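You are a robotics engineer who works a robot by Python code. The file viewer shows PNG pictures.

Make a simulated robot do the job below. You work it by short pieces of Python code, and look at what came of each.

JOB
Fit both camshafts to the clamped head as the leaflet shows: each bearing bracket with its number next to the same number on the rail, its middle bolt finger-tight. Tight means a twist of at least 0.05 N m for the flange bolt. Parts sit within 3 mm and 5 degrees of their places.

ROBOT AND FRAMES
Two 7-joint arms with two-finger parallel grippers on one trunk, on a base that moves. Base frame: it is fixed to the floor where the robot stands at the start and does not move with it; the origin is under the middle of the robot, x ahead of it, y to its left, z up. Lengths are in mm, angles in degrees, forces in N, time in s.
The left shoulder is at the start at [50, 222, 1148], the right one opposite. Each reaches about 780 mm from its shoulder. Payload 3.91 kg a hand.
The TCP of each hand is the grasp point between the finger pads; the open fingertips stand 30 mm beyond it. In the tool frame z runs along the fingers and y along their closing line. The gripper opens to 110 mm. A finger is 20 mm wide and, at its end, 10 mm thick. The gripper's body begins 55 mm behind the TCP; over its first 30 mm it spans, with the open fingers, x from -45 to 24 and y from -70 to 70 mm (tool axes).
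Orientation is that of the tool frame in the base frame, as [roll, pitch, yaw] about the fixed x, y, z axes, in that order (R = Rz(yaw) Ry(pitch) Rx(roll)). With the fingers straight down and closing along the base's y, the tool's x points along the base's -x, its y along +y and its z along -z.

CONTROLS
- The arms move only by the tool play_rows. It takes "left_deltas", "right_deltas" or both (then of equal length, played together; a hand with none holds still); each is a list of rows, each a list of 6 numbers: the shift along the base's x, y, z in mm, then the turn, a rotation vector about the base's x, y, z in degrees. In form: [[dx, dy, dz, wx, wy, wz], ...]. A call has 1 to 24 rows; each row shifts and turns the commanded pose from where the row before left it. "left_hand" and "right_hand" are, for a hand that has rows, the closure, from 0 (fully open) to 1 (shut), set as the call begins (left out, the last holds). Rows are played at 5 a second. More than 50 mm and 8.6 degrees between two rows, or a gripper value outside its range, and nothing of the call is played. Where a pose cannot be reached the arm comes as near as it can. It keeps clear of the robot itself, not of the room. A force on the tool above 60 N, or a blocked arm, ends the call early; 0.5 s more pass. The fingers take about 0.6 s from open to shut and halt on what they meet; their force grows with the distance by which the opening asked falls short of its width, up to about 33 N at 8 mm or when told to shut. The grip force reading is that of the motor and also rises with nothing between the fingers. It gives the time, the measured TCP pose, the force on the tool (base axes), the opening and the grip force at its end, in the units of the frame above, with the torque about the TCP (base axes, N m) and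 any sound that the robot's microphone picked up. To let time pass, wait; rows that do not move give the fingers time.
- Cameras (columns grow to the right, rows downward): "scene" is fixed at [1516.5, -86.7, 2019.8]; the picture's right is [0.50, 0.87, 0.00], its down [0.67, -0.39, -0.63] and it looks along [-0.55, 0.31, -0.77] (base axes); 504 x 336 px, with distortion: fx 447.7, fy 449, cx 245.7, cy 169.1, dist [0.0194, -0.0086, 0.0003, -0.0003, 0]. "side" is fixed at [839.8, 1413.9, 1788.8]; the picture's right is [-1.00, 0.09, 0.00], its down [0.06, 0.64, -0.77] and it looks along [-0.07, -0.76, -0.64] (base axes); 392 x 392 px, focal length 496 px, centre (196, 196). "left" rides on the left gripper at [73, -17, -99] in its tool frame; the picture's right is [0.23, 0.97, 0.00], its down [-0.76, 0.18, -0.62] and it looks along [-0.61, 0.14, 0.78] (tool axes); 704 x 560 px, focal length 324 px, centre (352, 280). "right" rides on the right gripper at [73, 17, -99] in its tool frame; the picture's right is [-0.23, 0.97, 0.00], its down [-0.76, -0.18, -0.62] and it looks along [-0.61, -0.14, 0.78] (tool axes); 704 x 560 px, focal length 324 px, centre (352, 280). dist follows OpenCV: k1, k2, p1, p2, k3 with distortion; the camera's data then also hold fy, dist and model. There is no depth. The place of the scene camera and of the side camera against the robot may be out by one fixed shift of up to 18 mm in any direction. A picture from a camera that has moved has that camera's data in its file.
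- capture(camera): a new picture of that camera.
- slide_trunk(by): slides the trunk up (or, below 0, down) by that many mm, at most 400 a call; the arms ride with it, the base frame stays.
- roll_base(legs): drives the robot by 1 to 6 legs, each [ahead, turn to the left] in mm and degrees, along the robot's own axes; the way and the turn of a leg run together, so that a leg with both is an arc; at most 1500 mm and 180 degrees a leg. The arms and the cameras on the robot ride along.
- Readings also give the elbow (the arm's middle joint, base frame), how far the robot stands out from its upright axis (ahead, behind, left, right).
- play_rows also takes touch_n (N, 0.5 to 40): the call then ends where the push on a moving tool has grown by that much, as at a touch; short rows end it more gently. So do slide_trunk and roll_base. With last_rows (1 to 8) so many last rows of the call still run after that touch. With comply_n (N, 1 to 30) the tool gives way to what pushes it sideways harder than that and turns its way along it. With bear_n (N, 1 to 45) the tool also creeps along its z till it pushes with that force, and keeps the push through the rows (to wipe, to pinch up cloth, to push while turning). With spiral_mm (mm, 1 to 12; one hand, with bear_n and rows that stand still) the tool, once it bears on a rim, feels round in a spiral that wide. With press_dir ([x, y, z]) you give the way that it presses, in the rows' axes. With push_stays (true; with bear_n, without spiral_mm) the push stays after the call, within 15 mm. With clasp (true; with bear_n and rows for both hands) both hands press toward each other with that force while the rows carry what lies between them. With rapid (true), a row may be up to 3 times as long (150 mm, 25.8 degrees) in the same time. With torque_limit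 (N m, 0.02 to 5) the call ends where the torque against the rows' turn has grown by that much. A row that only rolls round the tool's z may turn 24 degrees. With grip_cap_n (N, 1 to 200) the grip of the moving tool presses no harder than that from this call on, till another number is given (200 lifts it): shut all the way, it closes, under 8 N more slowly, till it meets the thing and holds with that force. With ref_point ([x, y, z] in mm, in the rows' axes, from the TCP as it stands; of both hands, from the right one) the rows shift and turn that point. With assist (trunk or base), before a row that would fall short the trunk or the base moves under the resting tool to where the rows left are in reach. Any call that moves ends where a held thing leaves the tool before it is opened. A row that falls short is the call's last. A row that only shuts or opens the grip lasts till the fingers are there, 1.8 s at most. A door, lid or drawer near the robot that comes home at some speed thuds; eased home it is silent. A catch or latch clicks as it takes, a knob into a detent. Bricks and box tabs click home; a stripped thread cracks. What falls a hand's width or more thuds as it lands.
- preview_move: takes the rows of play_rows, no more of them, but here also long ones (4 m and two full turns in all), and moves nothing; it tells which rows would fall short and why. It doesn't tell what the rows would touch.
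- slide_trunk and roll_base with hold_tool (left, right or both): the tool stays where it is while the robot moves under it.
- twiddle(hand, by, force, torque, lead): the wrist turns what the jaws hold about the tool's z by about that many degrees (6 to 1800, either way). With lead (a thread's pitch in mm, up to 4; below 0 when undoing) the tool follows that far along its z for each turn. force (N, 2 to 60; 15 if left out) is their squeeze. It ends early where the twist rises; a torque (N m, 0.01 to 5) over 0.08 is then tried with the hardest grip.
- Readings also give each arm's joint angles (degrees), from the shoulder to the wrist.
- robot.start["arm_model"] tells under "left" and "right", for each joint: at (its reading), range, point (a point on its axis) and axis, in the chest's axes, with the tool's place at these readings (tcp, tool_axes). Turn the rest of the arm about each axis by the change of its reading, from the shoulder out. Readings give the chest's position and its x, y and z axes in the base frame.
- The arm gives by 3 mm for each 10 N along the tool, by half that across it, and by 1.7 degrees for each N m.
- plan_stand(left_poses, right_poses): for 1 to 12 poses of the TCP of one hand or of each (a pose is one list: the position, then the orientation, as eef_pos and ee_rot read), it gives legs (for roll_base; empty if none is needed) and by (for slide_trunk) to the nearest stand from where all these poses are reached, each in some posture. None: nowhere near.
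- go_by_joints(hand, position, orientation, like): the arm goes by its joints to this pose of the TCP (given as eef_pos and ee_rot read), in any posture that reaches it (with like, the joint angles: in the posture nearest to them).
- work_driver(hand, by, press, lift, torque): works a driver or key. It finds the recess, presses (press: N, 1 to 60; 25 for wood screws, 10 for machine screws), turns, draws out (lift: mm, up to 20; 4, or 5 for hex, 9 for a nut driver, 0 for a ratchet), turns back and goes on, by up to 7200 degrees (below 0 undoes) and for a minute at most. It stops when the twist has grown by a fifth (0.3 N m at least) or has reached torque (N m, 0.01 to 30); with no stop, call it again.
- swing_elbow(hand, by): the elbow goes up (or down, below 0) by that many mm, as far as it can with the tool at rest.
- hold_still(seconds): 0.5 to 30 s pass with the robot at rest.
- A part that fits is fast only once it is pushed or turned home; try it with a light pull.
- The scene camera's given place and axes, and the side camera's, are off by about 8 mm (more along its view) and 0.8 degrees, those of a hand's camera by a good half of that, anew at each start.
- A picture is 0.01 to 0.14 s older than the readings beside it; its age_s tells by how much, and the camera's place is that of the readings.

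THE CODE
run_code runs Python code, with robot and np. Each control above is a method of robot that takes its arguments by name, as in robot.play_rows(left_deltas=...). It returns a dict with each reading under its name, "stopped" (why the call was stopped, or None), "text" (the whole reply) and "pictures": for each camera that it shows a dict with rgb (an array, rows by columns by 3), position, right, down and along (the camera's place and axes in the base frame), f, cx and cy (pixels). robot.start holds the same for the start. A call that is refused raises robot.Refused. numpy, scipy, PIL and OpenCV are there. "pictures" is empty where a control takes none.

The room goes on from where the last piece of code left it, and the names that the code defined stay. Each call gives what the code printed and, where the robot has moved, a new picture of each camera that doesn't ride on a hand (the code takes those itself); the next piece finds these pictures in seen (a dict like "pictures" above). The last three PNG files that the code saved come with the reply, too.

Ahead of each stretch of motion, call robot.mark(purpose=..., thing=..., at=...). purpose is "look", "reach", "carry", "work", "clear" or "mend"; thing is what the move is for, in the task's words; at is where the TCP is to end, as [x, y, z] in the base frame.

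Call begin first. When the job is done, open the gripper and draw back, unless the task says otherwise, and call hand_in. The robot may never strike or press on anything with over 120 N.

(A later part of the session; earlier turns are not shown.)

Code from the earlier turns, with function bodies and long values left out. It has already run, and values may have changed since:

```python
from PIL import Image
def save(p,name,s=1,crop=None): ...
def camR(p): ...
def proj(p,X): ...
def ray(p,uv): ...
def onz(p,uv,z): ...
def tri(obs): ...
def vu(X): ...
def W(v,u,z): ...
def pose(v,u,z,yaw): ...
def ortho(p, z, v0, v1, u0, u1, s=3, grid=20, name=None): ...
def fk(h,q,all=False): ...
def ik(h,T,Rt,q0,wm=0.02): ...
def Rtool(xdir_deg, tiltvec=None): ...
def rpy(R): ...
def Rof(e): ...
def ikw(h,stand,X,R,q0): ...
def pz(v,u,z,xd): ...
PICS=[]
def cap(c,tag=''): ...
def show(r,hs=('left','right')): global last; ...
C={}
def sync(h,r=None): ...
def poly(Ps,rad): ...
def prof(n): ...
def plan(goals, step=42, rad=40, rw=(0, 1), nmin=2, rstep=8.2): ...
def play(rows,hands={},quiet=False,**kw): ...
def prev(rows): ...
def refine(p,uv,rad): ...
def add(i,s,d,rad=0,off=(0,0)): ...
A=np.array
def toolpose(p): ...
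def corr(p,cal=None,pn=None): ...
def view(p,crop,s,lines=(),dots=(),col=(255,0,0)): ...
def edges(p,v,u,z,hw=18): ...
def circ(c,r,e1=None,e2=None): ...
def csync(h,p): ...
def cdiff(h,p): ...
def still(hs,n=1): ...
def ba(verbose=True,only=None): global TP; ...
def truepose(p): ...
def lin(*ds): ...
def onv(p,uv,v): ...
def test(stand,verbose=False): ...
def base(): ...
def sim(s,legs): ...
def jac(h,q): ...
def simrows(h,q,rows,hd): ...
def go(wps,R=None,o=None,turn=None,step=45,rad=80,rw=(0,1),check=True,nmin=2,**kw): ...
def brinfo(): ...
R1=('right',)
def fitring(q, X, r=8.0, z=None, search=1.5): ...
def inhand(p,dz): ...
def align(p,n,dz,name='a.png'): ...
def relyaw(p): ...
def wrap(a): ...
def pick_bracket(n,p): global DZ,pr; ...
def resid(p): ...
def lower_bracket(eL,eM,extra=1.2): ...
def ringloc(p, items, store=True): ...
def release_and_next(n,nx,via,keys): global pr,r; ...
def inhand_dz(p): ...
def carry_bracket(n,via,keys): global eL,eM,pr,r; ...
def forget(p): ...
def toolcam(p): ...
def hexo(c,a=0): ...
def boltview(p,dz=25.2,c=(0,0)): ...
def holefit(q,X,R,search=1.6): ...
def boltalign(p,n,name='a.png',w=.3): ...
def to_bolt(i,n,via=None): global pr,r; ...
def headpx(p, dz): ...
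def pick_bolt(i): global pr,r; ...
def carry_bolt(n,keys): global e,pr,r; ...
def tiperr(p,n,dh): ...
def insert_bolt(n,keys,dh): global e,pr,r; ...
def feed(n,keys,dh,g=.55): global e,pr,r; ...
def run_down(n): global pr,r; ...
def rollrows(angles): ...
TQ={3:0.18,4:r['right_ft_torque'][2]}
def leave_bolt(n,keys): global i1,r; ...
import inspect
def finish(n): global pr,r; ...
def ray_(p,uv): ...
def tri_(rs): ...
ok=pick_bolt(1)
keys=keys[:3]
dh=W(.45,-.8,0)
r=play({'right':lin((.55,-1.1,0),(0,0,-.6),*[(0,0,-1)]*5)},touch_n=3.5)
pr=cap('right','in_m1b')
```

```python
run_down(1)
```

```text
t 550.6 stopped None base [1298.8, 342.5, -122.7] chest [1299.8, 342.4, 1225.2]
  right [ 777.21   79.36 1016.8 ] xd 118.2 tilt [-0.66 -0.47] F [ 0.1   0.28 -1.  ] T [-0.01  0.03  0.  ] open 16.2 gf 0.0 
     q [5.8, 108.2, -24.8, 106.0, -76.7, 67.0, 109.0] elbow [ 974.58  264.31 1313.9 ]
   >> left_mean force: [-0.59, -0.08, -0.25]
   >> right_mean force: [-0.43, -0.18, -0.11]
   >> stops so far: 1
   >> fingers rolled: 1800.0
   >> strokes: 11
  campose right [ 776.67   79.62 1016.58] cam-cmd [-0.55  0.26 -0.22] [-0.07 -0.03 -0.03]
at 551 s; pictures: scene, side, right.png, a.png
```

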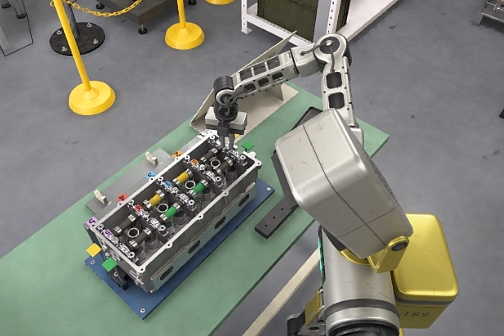

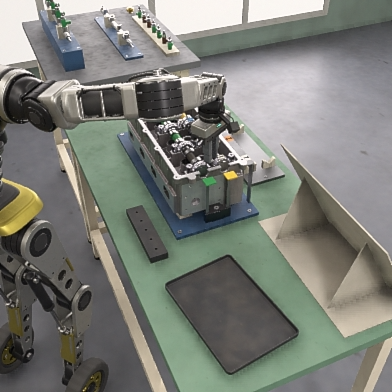

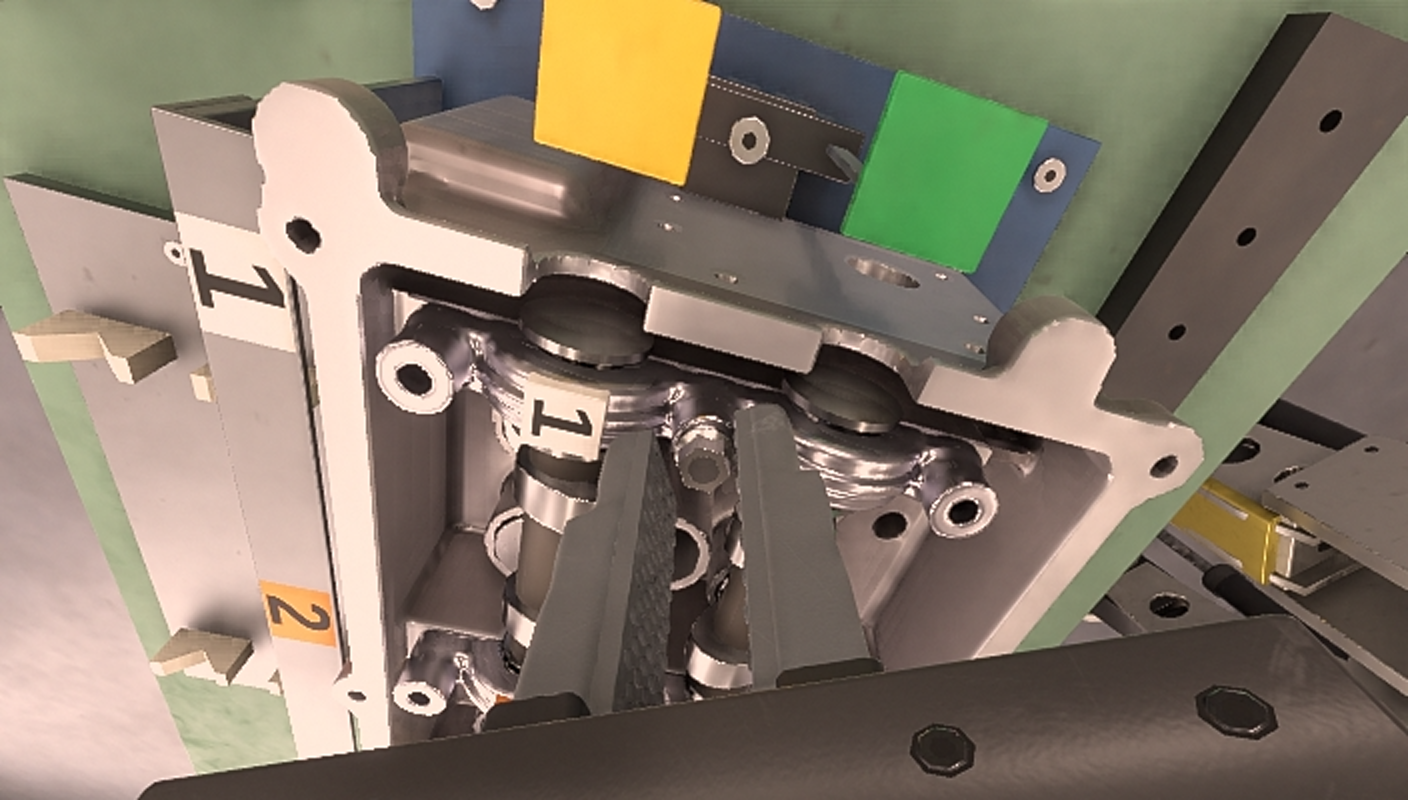

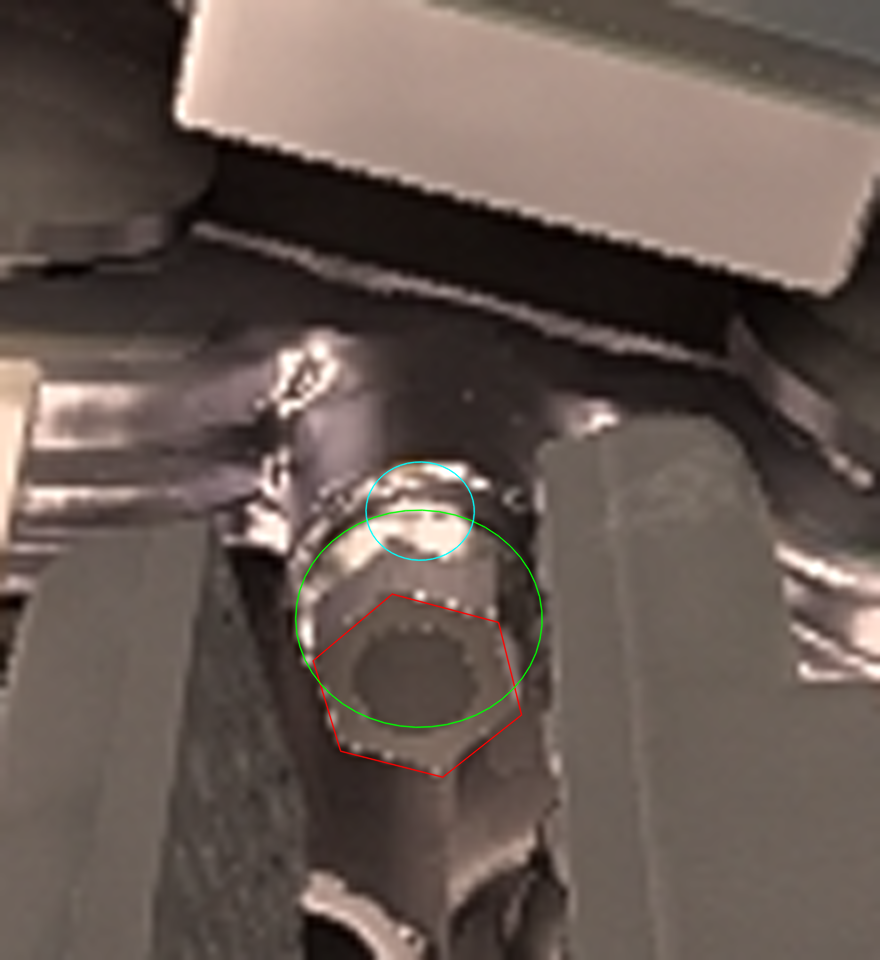

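```python
ringloc(pr,['K1E','rF1','rN1','rN2'],False); T,R=truepose(pr); print(vu(T))
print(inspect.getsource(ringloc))
for tag,ks in [('tw_m2',['K2E','rF2','rN2','rN3']),('tw_m5',['K5E','rF5','rN5','rF4'])]:
    p=[p for p in PICS if p['tag']==tag][-1]; ringloc(p,ks,False)
```

```text
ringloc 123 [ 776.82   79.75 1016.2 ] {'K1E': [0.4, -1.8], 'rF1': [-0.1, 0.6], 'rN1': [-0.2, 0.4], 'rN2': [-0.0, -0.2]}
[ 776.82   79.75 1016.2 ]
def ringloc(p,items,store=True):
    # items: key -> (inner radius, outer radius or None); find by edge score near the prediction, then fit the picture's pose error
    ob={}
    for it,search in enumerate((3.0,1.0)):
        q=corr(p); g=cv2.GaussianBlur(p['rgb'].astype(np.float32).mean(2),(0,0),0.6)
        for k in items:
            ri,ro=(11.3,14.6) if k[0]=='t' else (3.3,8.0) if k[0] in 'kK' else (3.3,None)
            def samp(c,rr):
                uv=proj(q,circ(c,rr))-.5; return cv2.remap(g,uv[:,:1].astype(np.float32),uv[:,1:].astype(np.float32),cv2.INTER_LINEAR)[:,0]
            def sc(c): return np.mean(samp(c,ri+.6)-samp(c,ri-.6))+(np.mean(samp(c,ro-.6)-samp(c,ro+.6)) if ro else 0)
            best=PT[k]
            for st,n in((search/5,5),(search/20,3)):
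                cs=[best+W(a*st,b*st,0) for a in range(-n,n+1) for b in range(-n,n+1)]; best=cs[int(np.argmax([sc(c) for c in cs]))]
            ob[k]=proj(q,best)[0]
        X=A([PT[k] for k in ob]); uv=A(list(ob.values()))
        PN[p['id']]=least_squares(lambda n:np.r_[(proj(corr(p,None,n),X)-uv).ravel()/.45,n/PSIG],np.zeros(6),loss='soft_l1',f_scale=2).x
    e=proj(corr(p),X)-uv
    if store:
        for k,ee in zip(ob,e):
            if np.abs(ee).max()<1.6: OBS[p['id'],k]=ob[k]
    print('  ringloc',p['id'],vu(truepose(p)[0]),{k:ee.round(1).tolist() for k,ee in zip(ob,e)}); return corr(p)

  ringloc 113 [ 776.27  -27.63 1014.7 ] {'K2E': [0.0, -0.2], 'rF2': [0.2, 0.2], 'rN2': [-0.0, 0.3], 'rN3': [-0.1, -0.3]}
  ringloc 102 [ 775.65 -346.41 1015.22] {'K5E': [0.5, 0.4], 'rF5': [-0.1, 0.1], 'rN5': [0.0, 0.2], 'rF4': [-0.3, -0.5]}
at 551 s; pictures: none, as the robot has not moved
```

```python
rows=rollrows([-14.5]+[-22.5]*7+[-8.0]); rows[-1,2]=-0.8
r=play({'right':rows},{'right':20})
r=play(still(R1),{'right':0})
p0=cap('right','pre_fin_m1')
r=play({'right':rollrows([3]*11+[0,0])},torque_limit=0.3)
pr=cap('right','fin_m1'); Image.fromarray(np.hstack([boltview(p0),boltview(pr)])).save('a.png')
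ringloc(p0,keys,False); ringloc(pr,keys,False)
```

```text
t 553.0 stopped None base [1298.8, 342.5, -122.7] chest [1299.8, 342.4, 1225.2]
  right [ 777.21   78.41 1014.8 ] xd -61.7 tilt [-0.7 -0.6] F [-0.38 -0.19  0.7 ] T [-0.01  0.   -0.05] open 20.2 gf 0.1 
     q [15.4, 103.1, -29.8, 106.0, -81.4, 72.4, -70.0] elbow [ 977.18  276.95 1288.  ]
   >> right joints allow a turn about the tool's z of: [280.0, -100.0]
   >> stops so far: 1
  cmd right [ 777.21   79.36 1016.  ] meas-cmd [-0.01 -0.95 -1.2 ]
t 553.5 stopped None base [1298.8, 342.5, -122.7] chest [1299.8, 342.3, 1225.2]
  right [ 777.11   78.44 1014.8 ] xd -61.5 tilt [-0.7  -0.61] F [ 0.    0.32 -0.1 ] T [ 0.01 -0.    0.05] open 9.1 gf 32.9 
     q [15.4, 103.2, -29.8, 106.0, -81.4, 72.4, -70.1] elbow [ 977.18  276.95 1288.  ]
   >> left_mean force: [-0.32, 0.05, -0.09]
   >> right_mean force: [0.18, -0.25, -0.39]
   >> right joints allow a turn about the tool's z of: [280.0, -100.0]
   >> stops so far: 1
  cmd right [ 777.21   79.36 1016.  ] meas-cmd [-0.1  -0.92 -1.2 ]
t 557.4 stopped None base [1298.8, 342.5, -122.7] chest [1299.6, 342.1, 1225.2]
  right [ 777.05   78.25 1014.7 ] xd -94.3 tilt [-0.74 -0.45] F [-2.32 -1.22 -0.8 ] T [-0.03 -0.04  0.21] open 9.2 gf 33.5 
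     q [14.0, 103.7, -28.8, 106.1, -81.1, 71.9, -37.3] elbow [ 975.96  273.35 1288.6 ]
   >> left_mean force: [0.33, 0.24, 0.32]
   >> right_mean force: [-1.72, -2.27, 0.5]
   >> right joints allow a turn about the tool's z of: [250.0, -130.0]
   >> stops so far: 1
  cmd right [ 777.21   79.36 1016.  ] meas-cmd [-0.16 -1.11 -1.3 ]
  ringloc 124 [ 776.49   79.6  1015.24] {'K1E': [0.6, 1.6], 'rF1': [-0.7, -0.5], 'rN1': [-0.0, -0.2]}
  ringloc 125 [ 776.41   79.74 1015.11] {'K1E': [0.9, 0.9], 'rF1': [-0.7, -0.4], 'rN1': [-0.1, -0.4]}
at 557 s; pictures: scene, side, a.png
```

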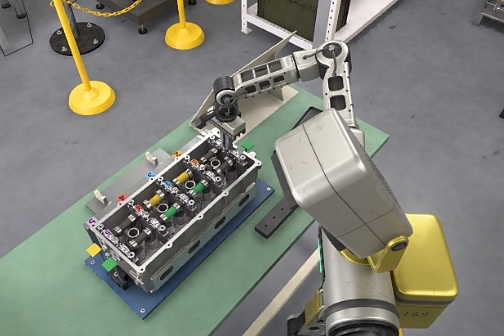

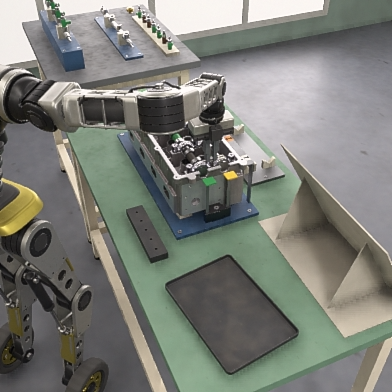

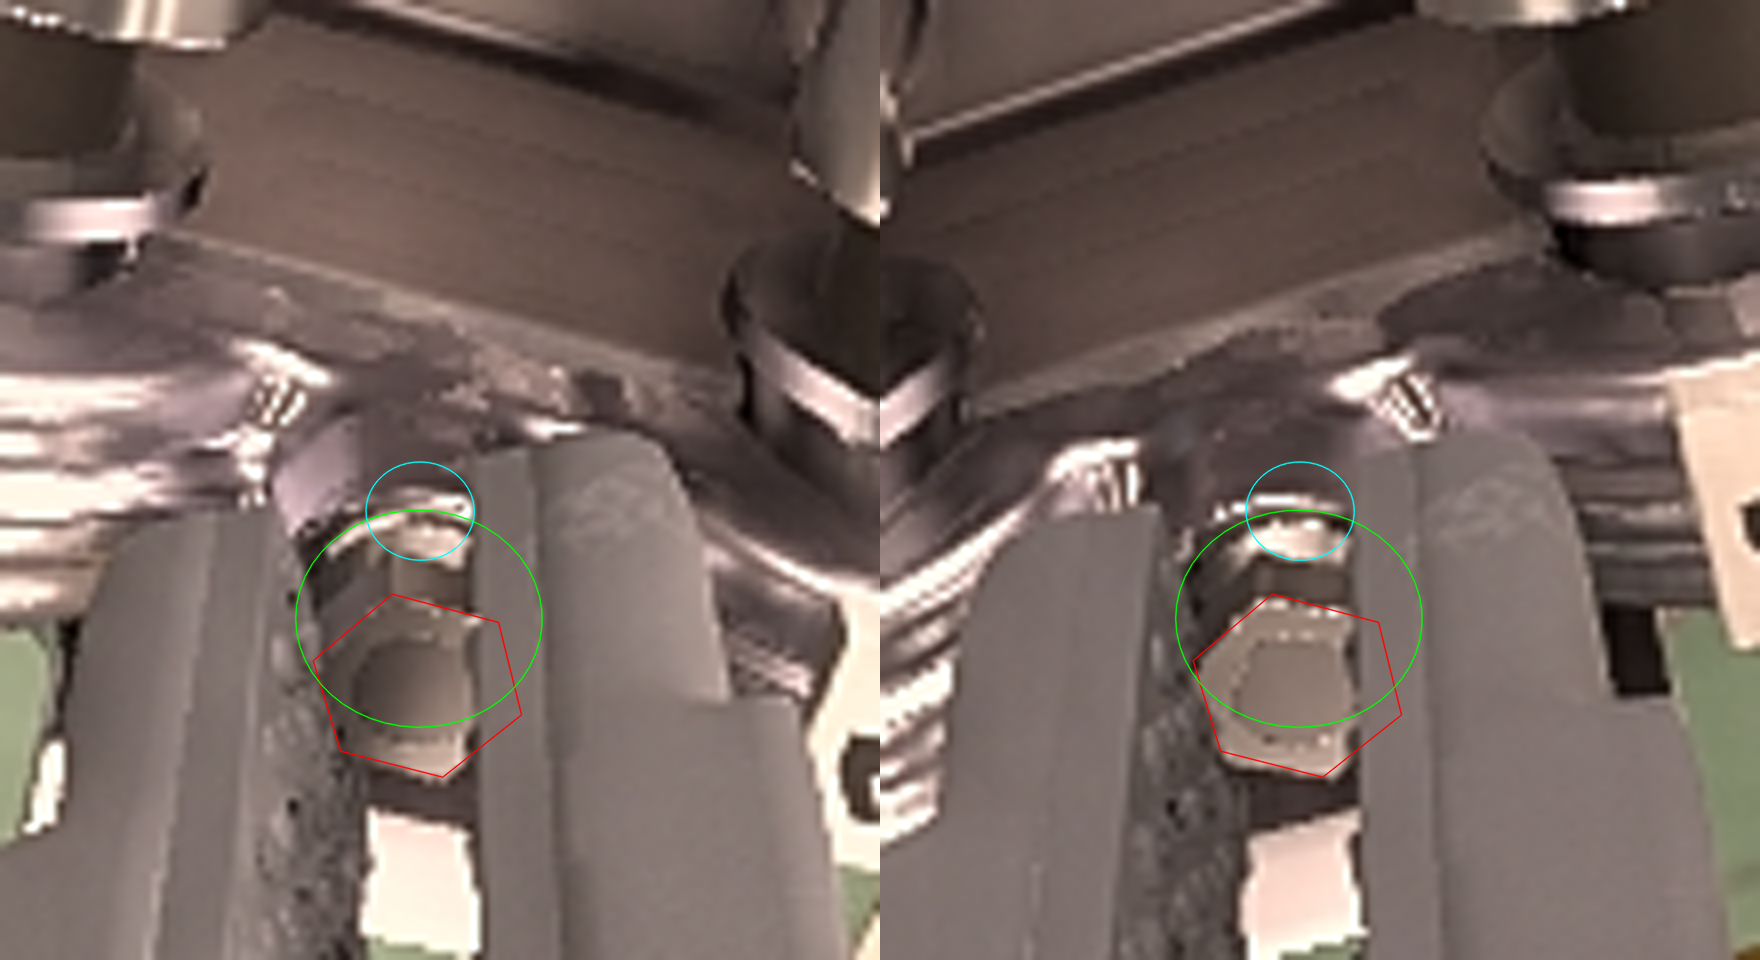

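```python
TQ[1]=0.21
robot.mark(purpose='clear',thing='middle bolt of bracket 1',at=list(W(840,150,1170)))
r=play(still(R1),{'right':22})
p1=cap('right','done_m1'); i1=boltview(p1)
c=vu(C['right'][0])
r=go([(c[0],c[1],1060)],step=25)
p2=cap('right','up_m1')
r=go([(c[0]+8,c[1]+8,1110),(840,150,1170)],o=105,step=40,rad=40)
pr=cap('right','end'); Image.fromarray(np.hstack([p2['rgb'],pr['rgb']])).save('right.png'); Image.fromarray(i1).save('a.png')
```

```text
t 558.0 stopped None base [1298.8, 342.6, -122.8] chest [1299.8, 342.4, 1225.2]
  right [ 778.13   79.58 1016.  ] xd -94.7 tilt [-0.73 -0.34] F [-0.13 -0.38  0.4 ] T [ 0.01  0.05 -0.02] open 21.9 gf 0.1 
     q [14.1, 103.9, -29.2, 106.2, -80.9, 71.6, -36.9] elbow [ 979.82  274.47 1288.7 ]
   >> left_mean force: [0.16, 0.25, 0.0]
   >> right_mean force: [-0.88, -0.84, 0.36]
   >> right joints allow a turn about the tool's z of: [250.0, -130.0]
   >> stops so far: 1
  cmd right [ 777.21   79.36 1016.  ] meas-cmd [0.92 0.22 0.  ]
2 rows: every row is in reach
t 558.9 stopped None base [1298.8, 342.5, -122.7] chest [1299.7, 342.3, 1225.2]
  right [ 777.09   80.25 1061.4 ] xd -94.7 tilt [-0.73 -0.34] F [-0.54 -0.03 -0.3 ] T [0.01 0.03 0.01] open 21.9 gf 0.1 
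     q [16.7, 107.3, -25.7, 106.0, -76.3, 77.0, -38.3] elbow [ 986.1   277.09 1306.  ]
   >> right joints allow a turn about the tool's z of: [240.0, -130.0]
   >> stops so far: 1
  cmd right [ 777.21   79.36 1060.  ] meas-cmd [-0.12  0.89  1.4 ]
6 rows: every row is in reach
t 560.6 stopped None base [1298.8, 342.5, -122.7] chest [1299.8, 342.3, 1225.2]
  right [ 841.39  148.28 1170.6 ] xd -94.7 tilt [-0.94 -0.43] F [ 0.25 -0.19 -0.6 ] T [ 0.04 -0.01 -0.03] open 104.8 gf 0.1 
     q [39.6, 129.4, -39.3, 112.2, -60.3, 84.5, -51.2] elbow [1091.74  296.44 1373.1 ]
   >> right joints allow a turn about the tool's z of: [240.0, -130.0]
   >> stops so far: 1
  cmd right [ 840.  150. 1170.] meas-cmd [ 1.39 -1.72  0.6 ]
at 561 s; pictures: scene, side, right.png, a.png
```

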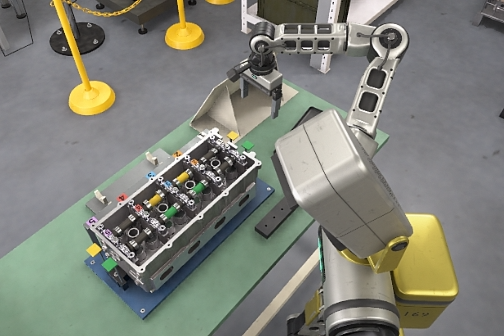

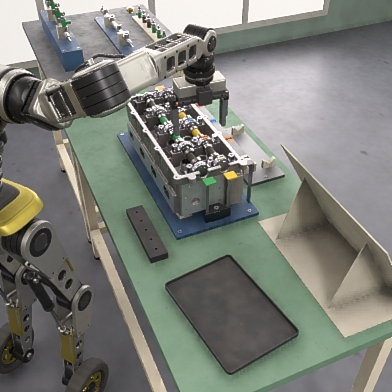

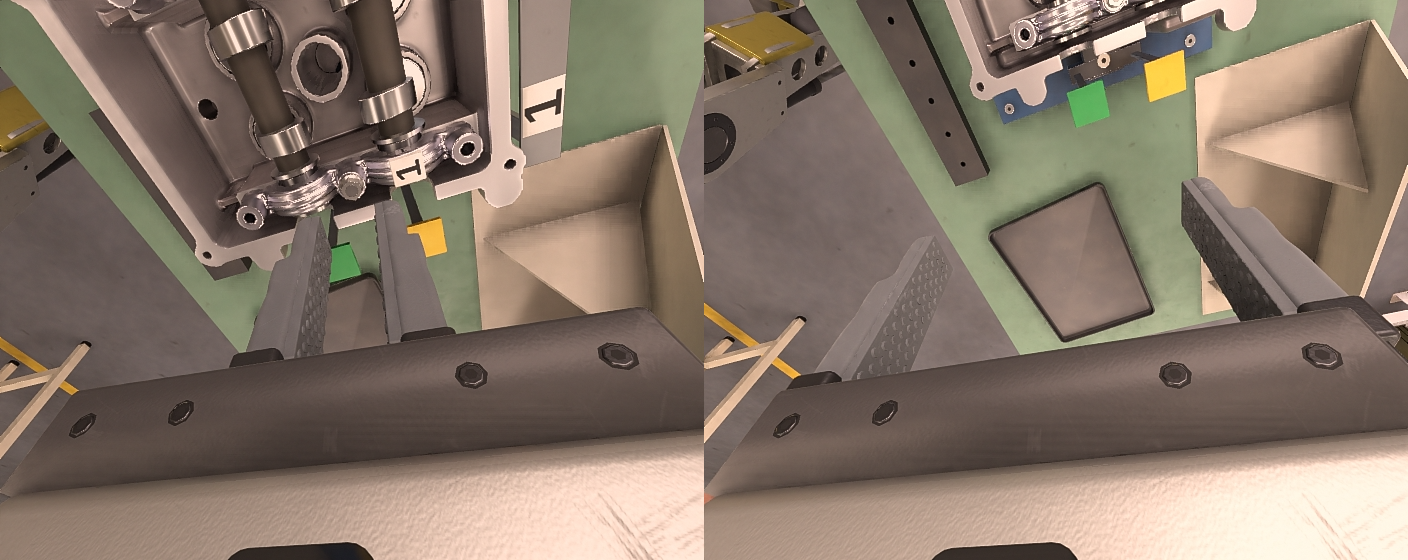

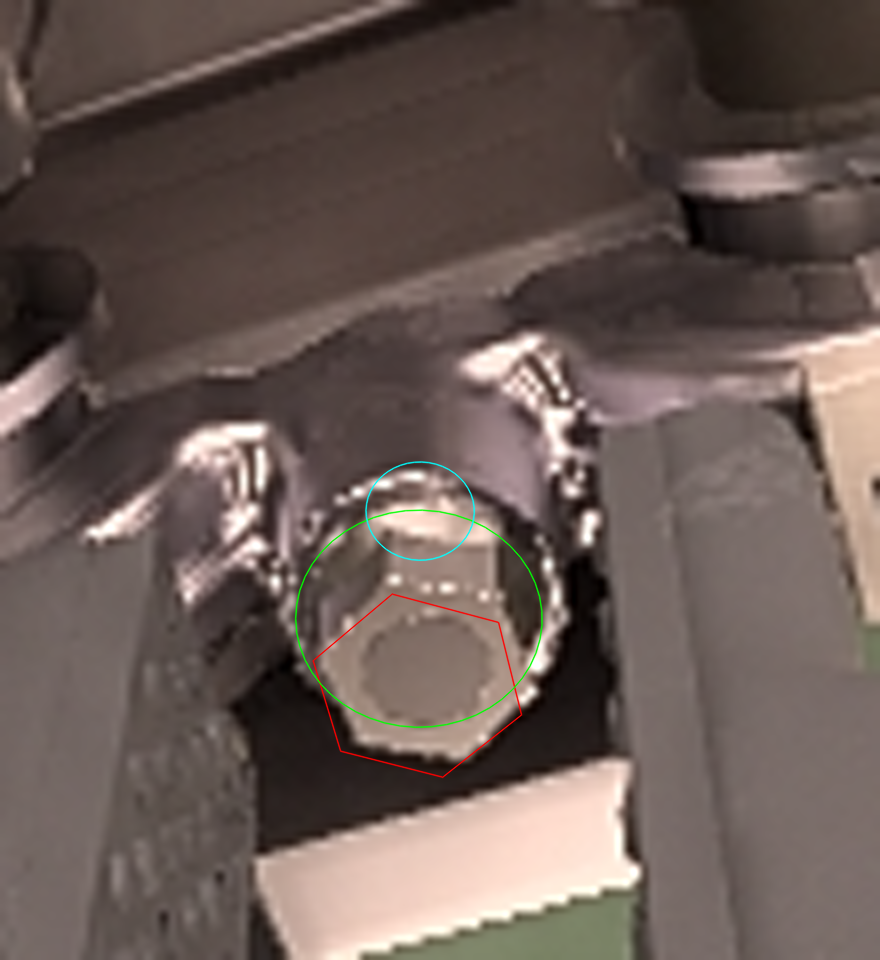

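```python
print([(p['id'],p['cam'],p['tag']) for p in PICS[:30]])
s0=robot.start['pictures']
def avg(c,n=6): return np.mean([robot.capture(camera=c)['pictures'][c]['rgb'].astype(float) for _ in range(n)],0).astype(np.uint8)
sc,sd=avg('scene'),avg('side')
def cr(a,b,k): return np.asarray(Image.fromarray(np.asarray(a,np.uint8)).crop(b).resize(((b[2]-b[0])*k,(b[3]-b[1])*k),Image.LANCZOS))
Image.fromarray(np.hstack([cr(s0['scene']['rgb'],(0,0,504,336),2),cr(sc,(0,0,504,336),2)])).save('a.png')
Image.fromarray(np.hstack([cr(s0['side']['rgb'],(0,0,392,392),2),cr(sd,(0,0,392,392),2)])).save('b.png')
Image.fromarray(cr(sc,(70,115,290,325),6)).save('c.png')
print(TQ)
```

```text
[(0, 'left', 'start'), (1, 'right', 'start'), (2, 'left', 'turn1'), (3, 'right', 'turn1'), (4, 'left', 'reconf'), (5, 'left', 'stand1'), (6, 'right', 'stand1'), (7, 'left', 'pre_g'), (8, 'right', 'pre_g'), (9, 'scene', 'start'), (10, 'side', 'start'), (11, 'left', 'at_g'), (12, 'right', 'at_g'), (13, 'left', 'grip_g'), (14, 'right', 'grip_g'), (15, 'left', 'lift_g'), (16, 'right', 'lift_g'), (17, 'left', 'over_g'), (18, 'right', 'over_g'), (19, 'left', 'seat_g'), (20, 'right', 'seat_g'), (21, 'left', 'rel_g'), (22, 'right', 'rel_g'), (23, 'left', 'pre_y'), (24, 'right', 'pre_y'), (25, 'left', 'grip_y'), (26, 'right', 'grip_y'), (27, 'left', 'over_y'), (28, 'right', 'over_y'), (29, 'left', 'seat_y')]
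{3: 0.18, 4: 0.12, 5: 0.16, 2: 0.14, 1: 0.21}
at 561 s; pictures: b.png, c.png
```

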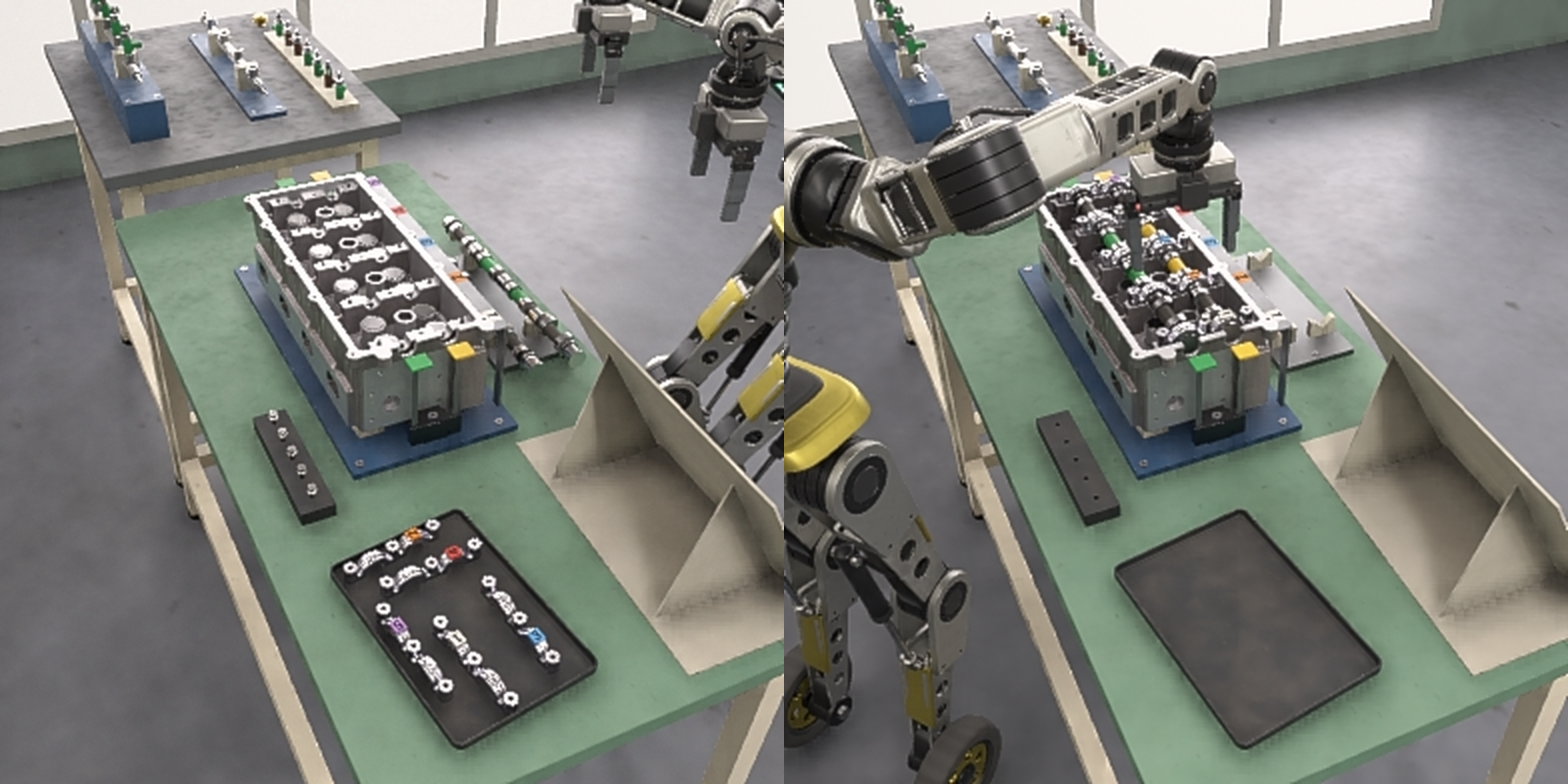

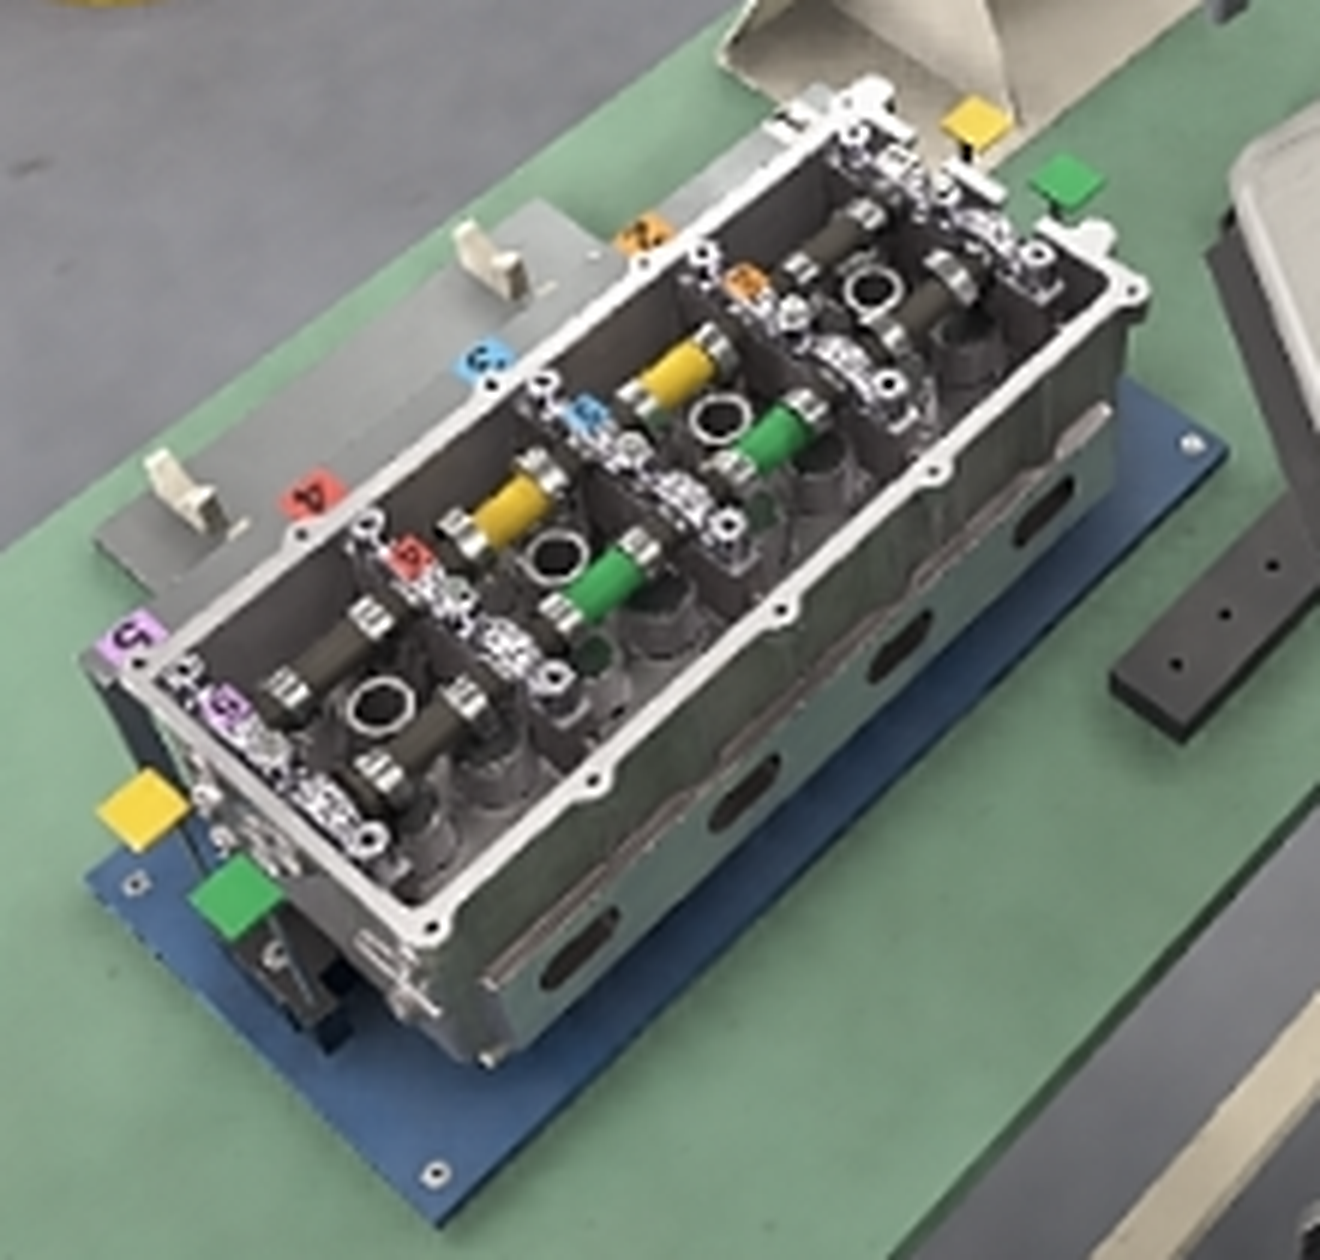

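```python
Image.fromarray(np.vstack([cr(s0['scene']['rgb'],(0,0,504,336),2),cr(sc,(0,0,504,336),2)])).save('d.png')
```

```text
at 561 s; pictures: d.png
```

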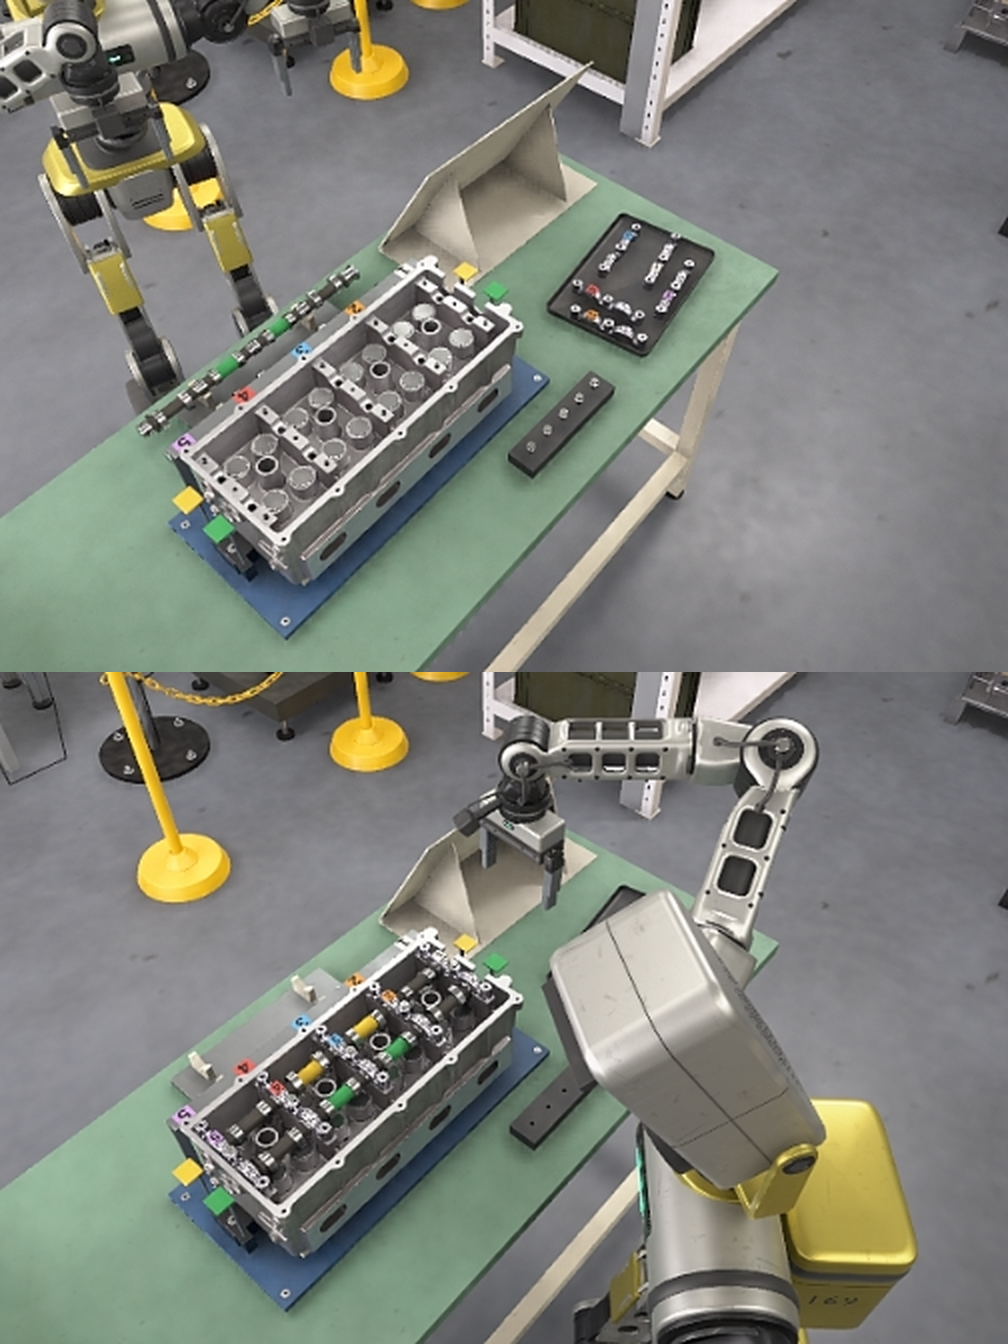

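Request:
hand_in()

```text
Handed in.
```

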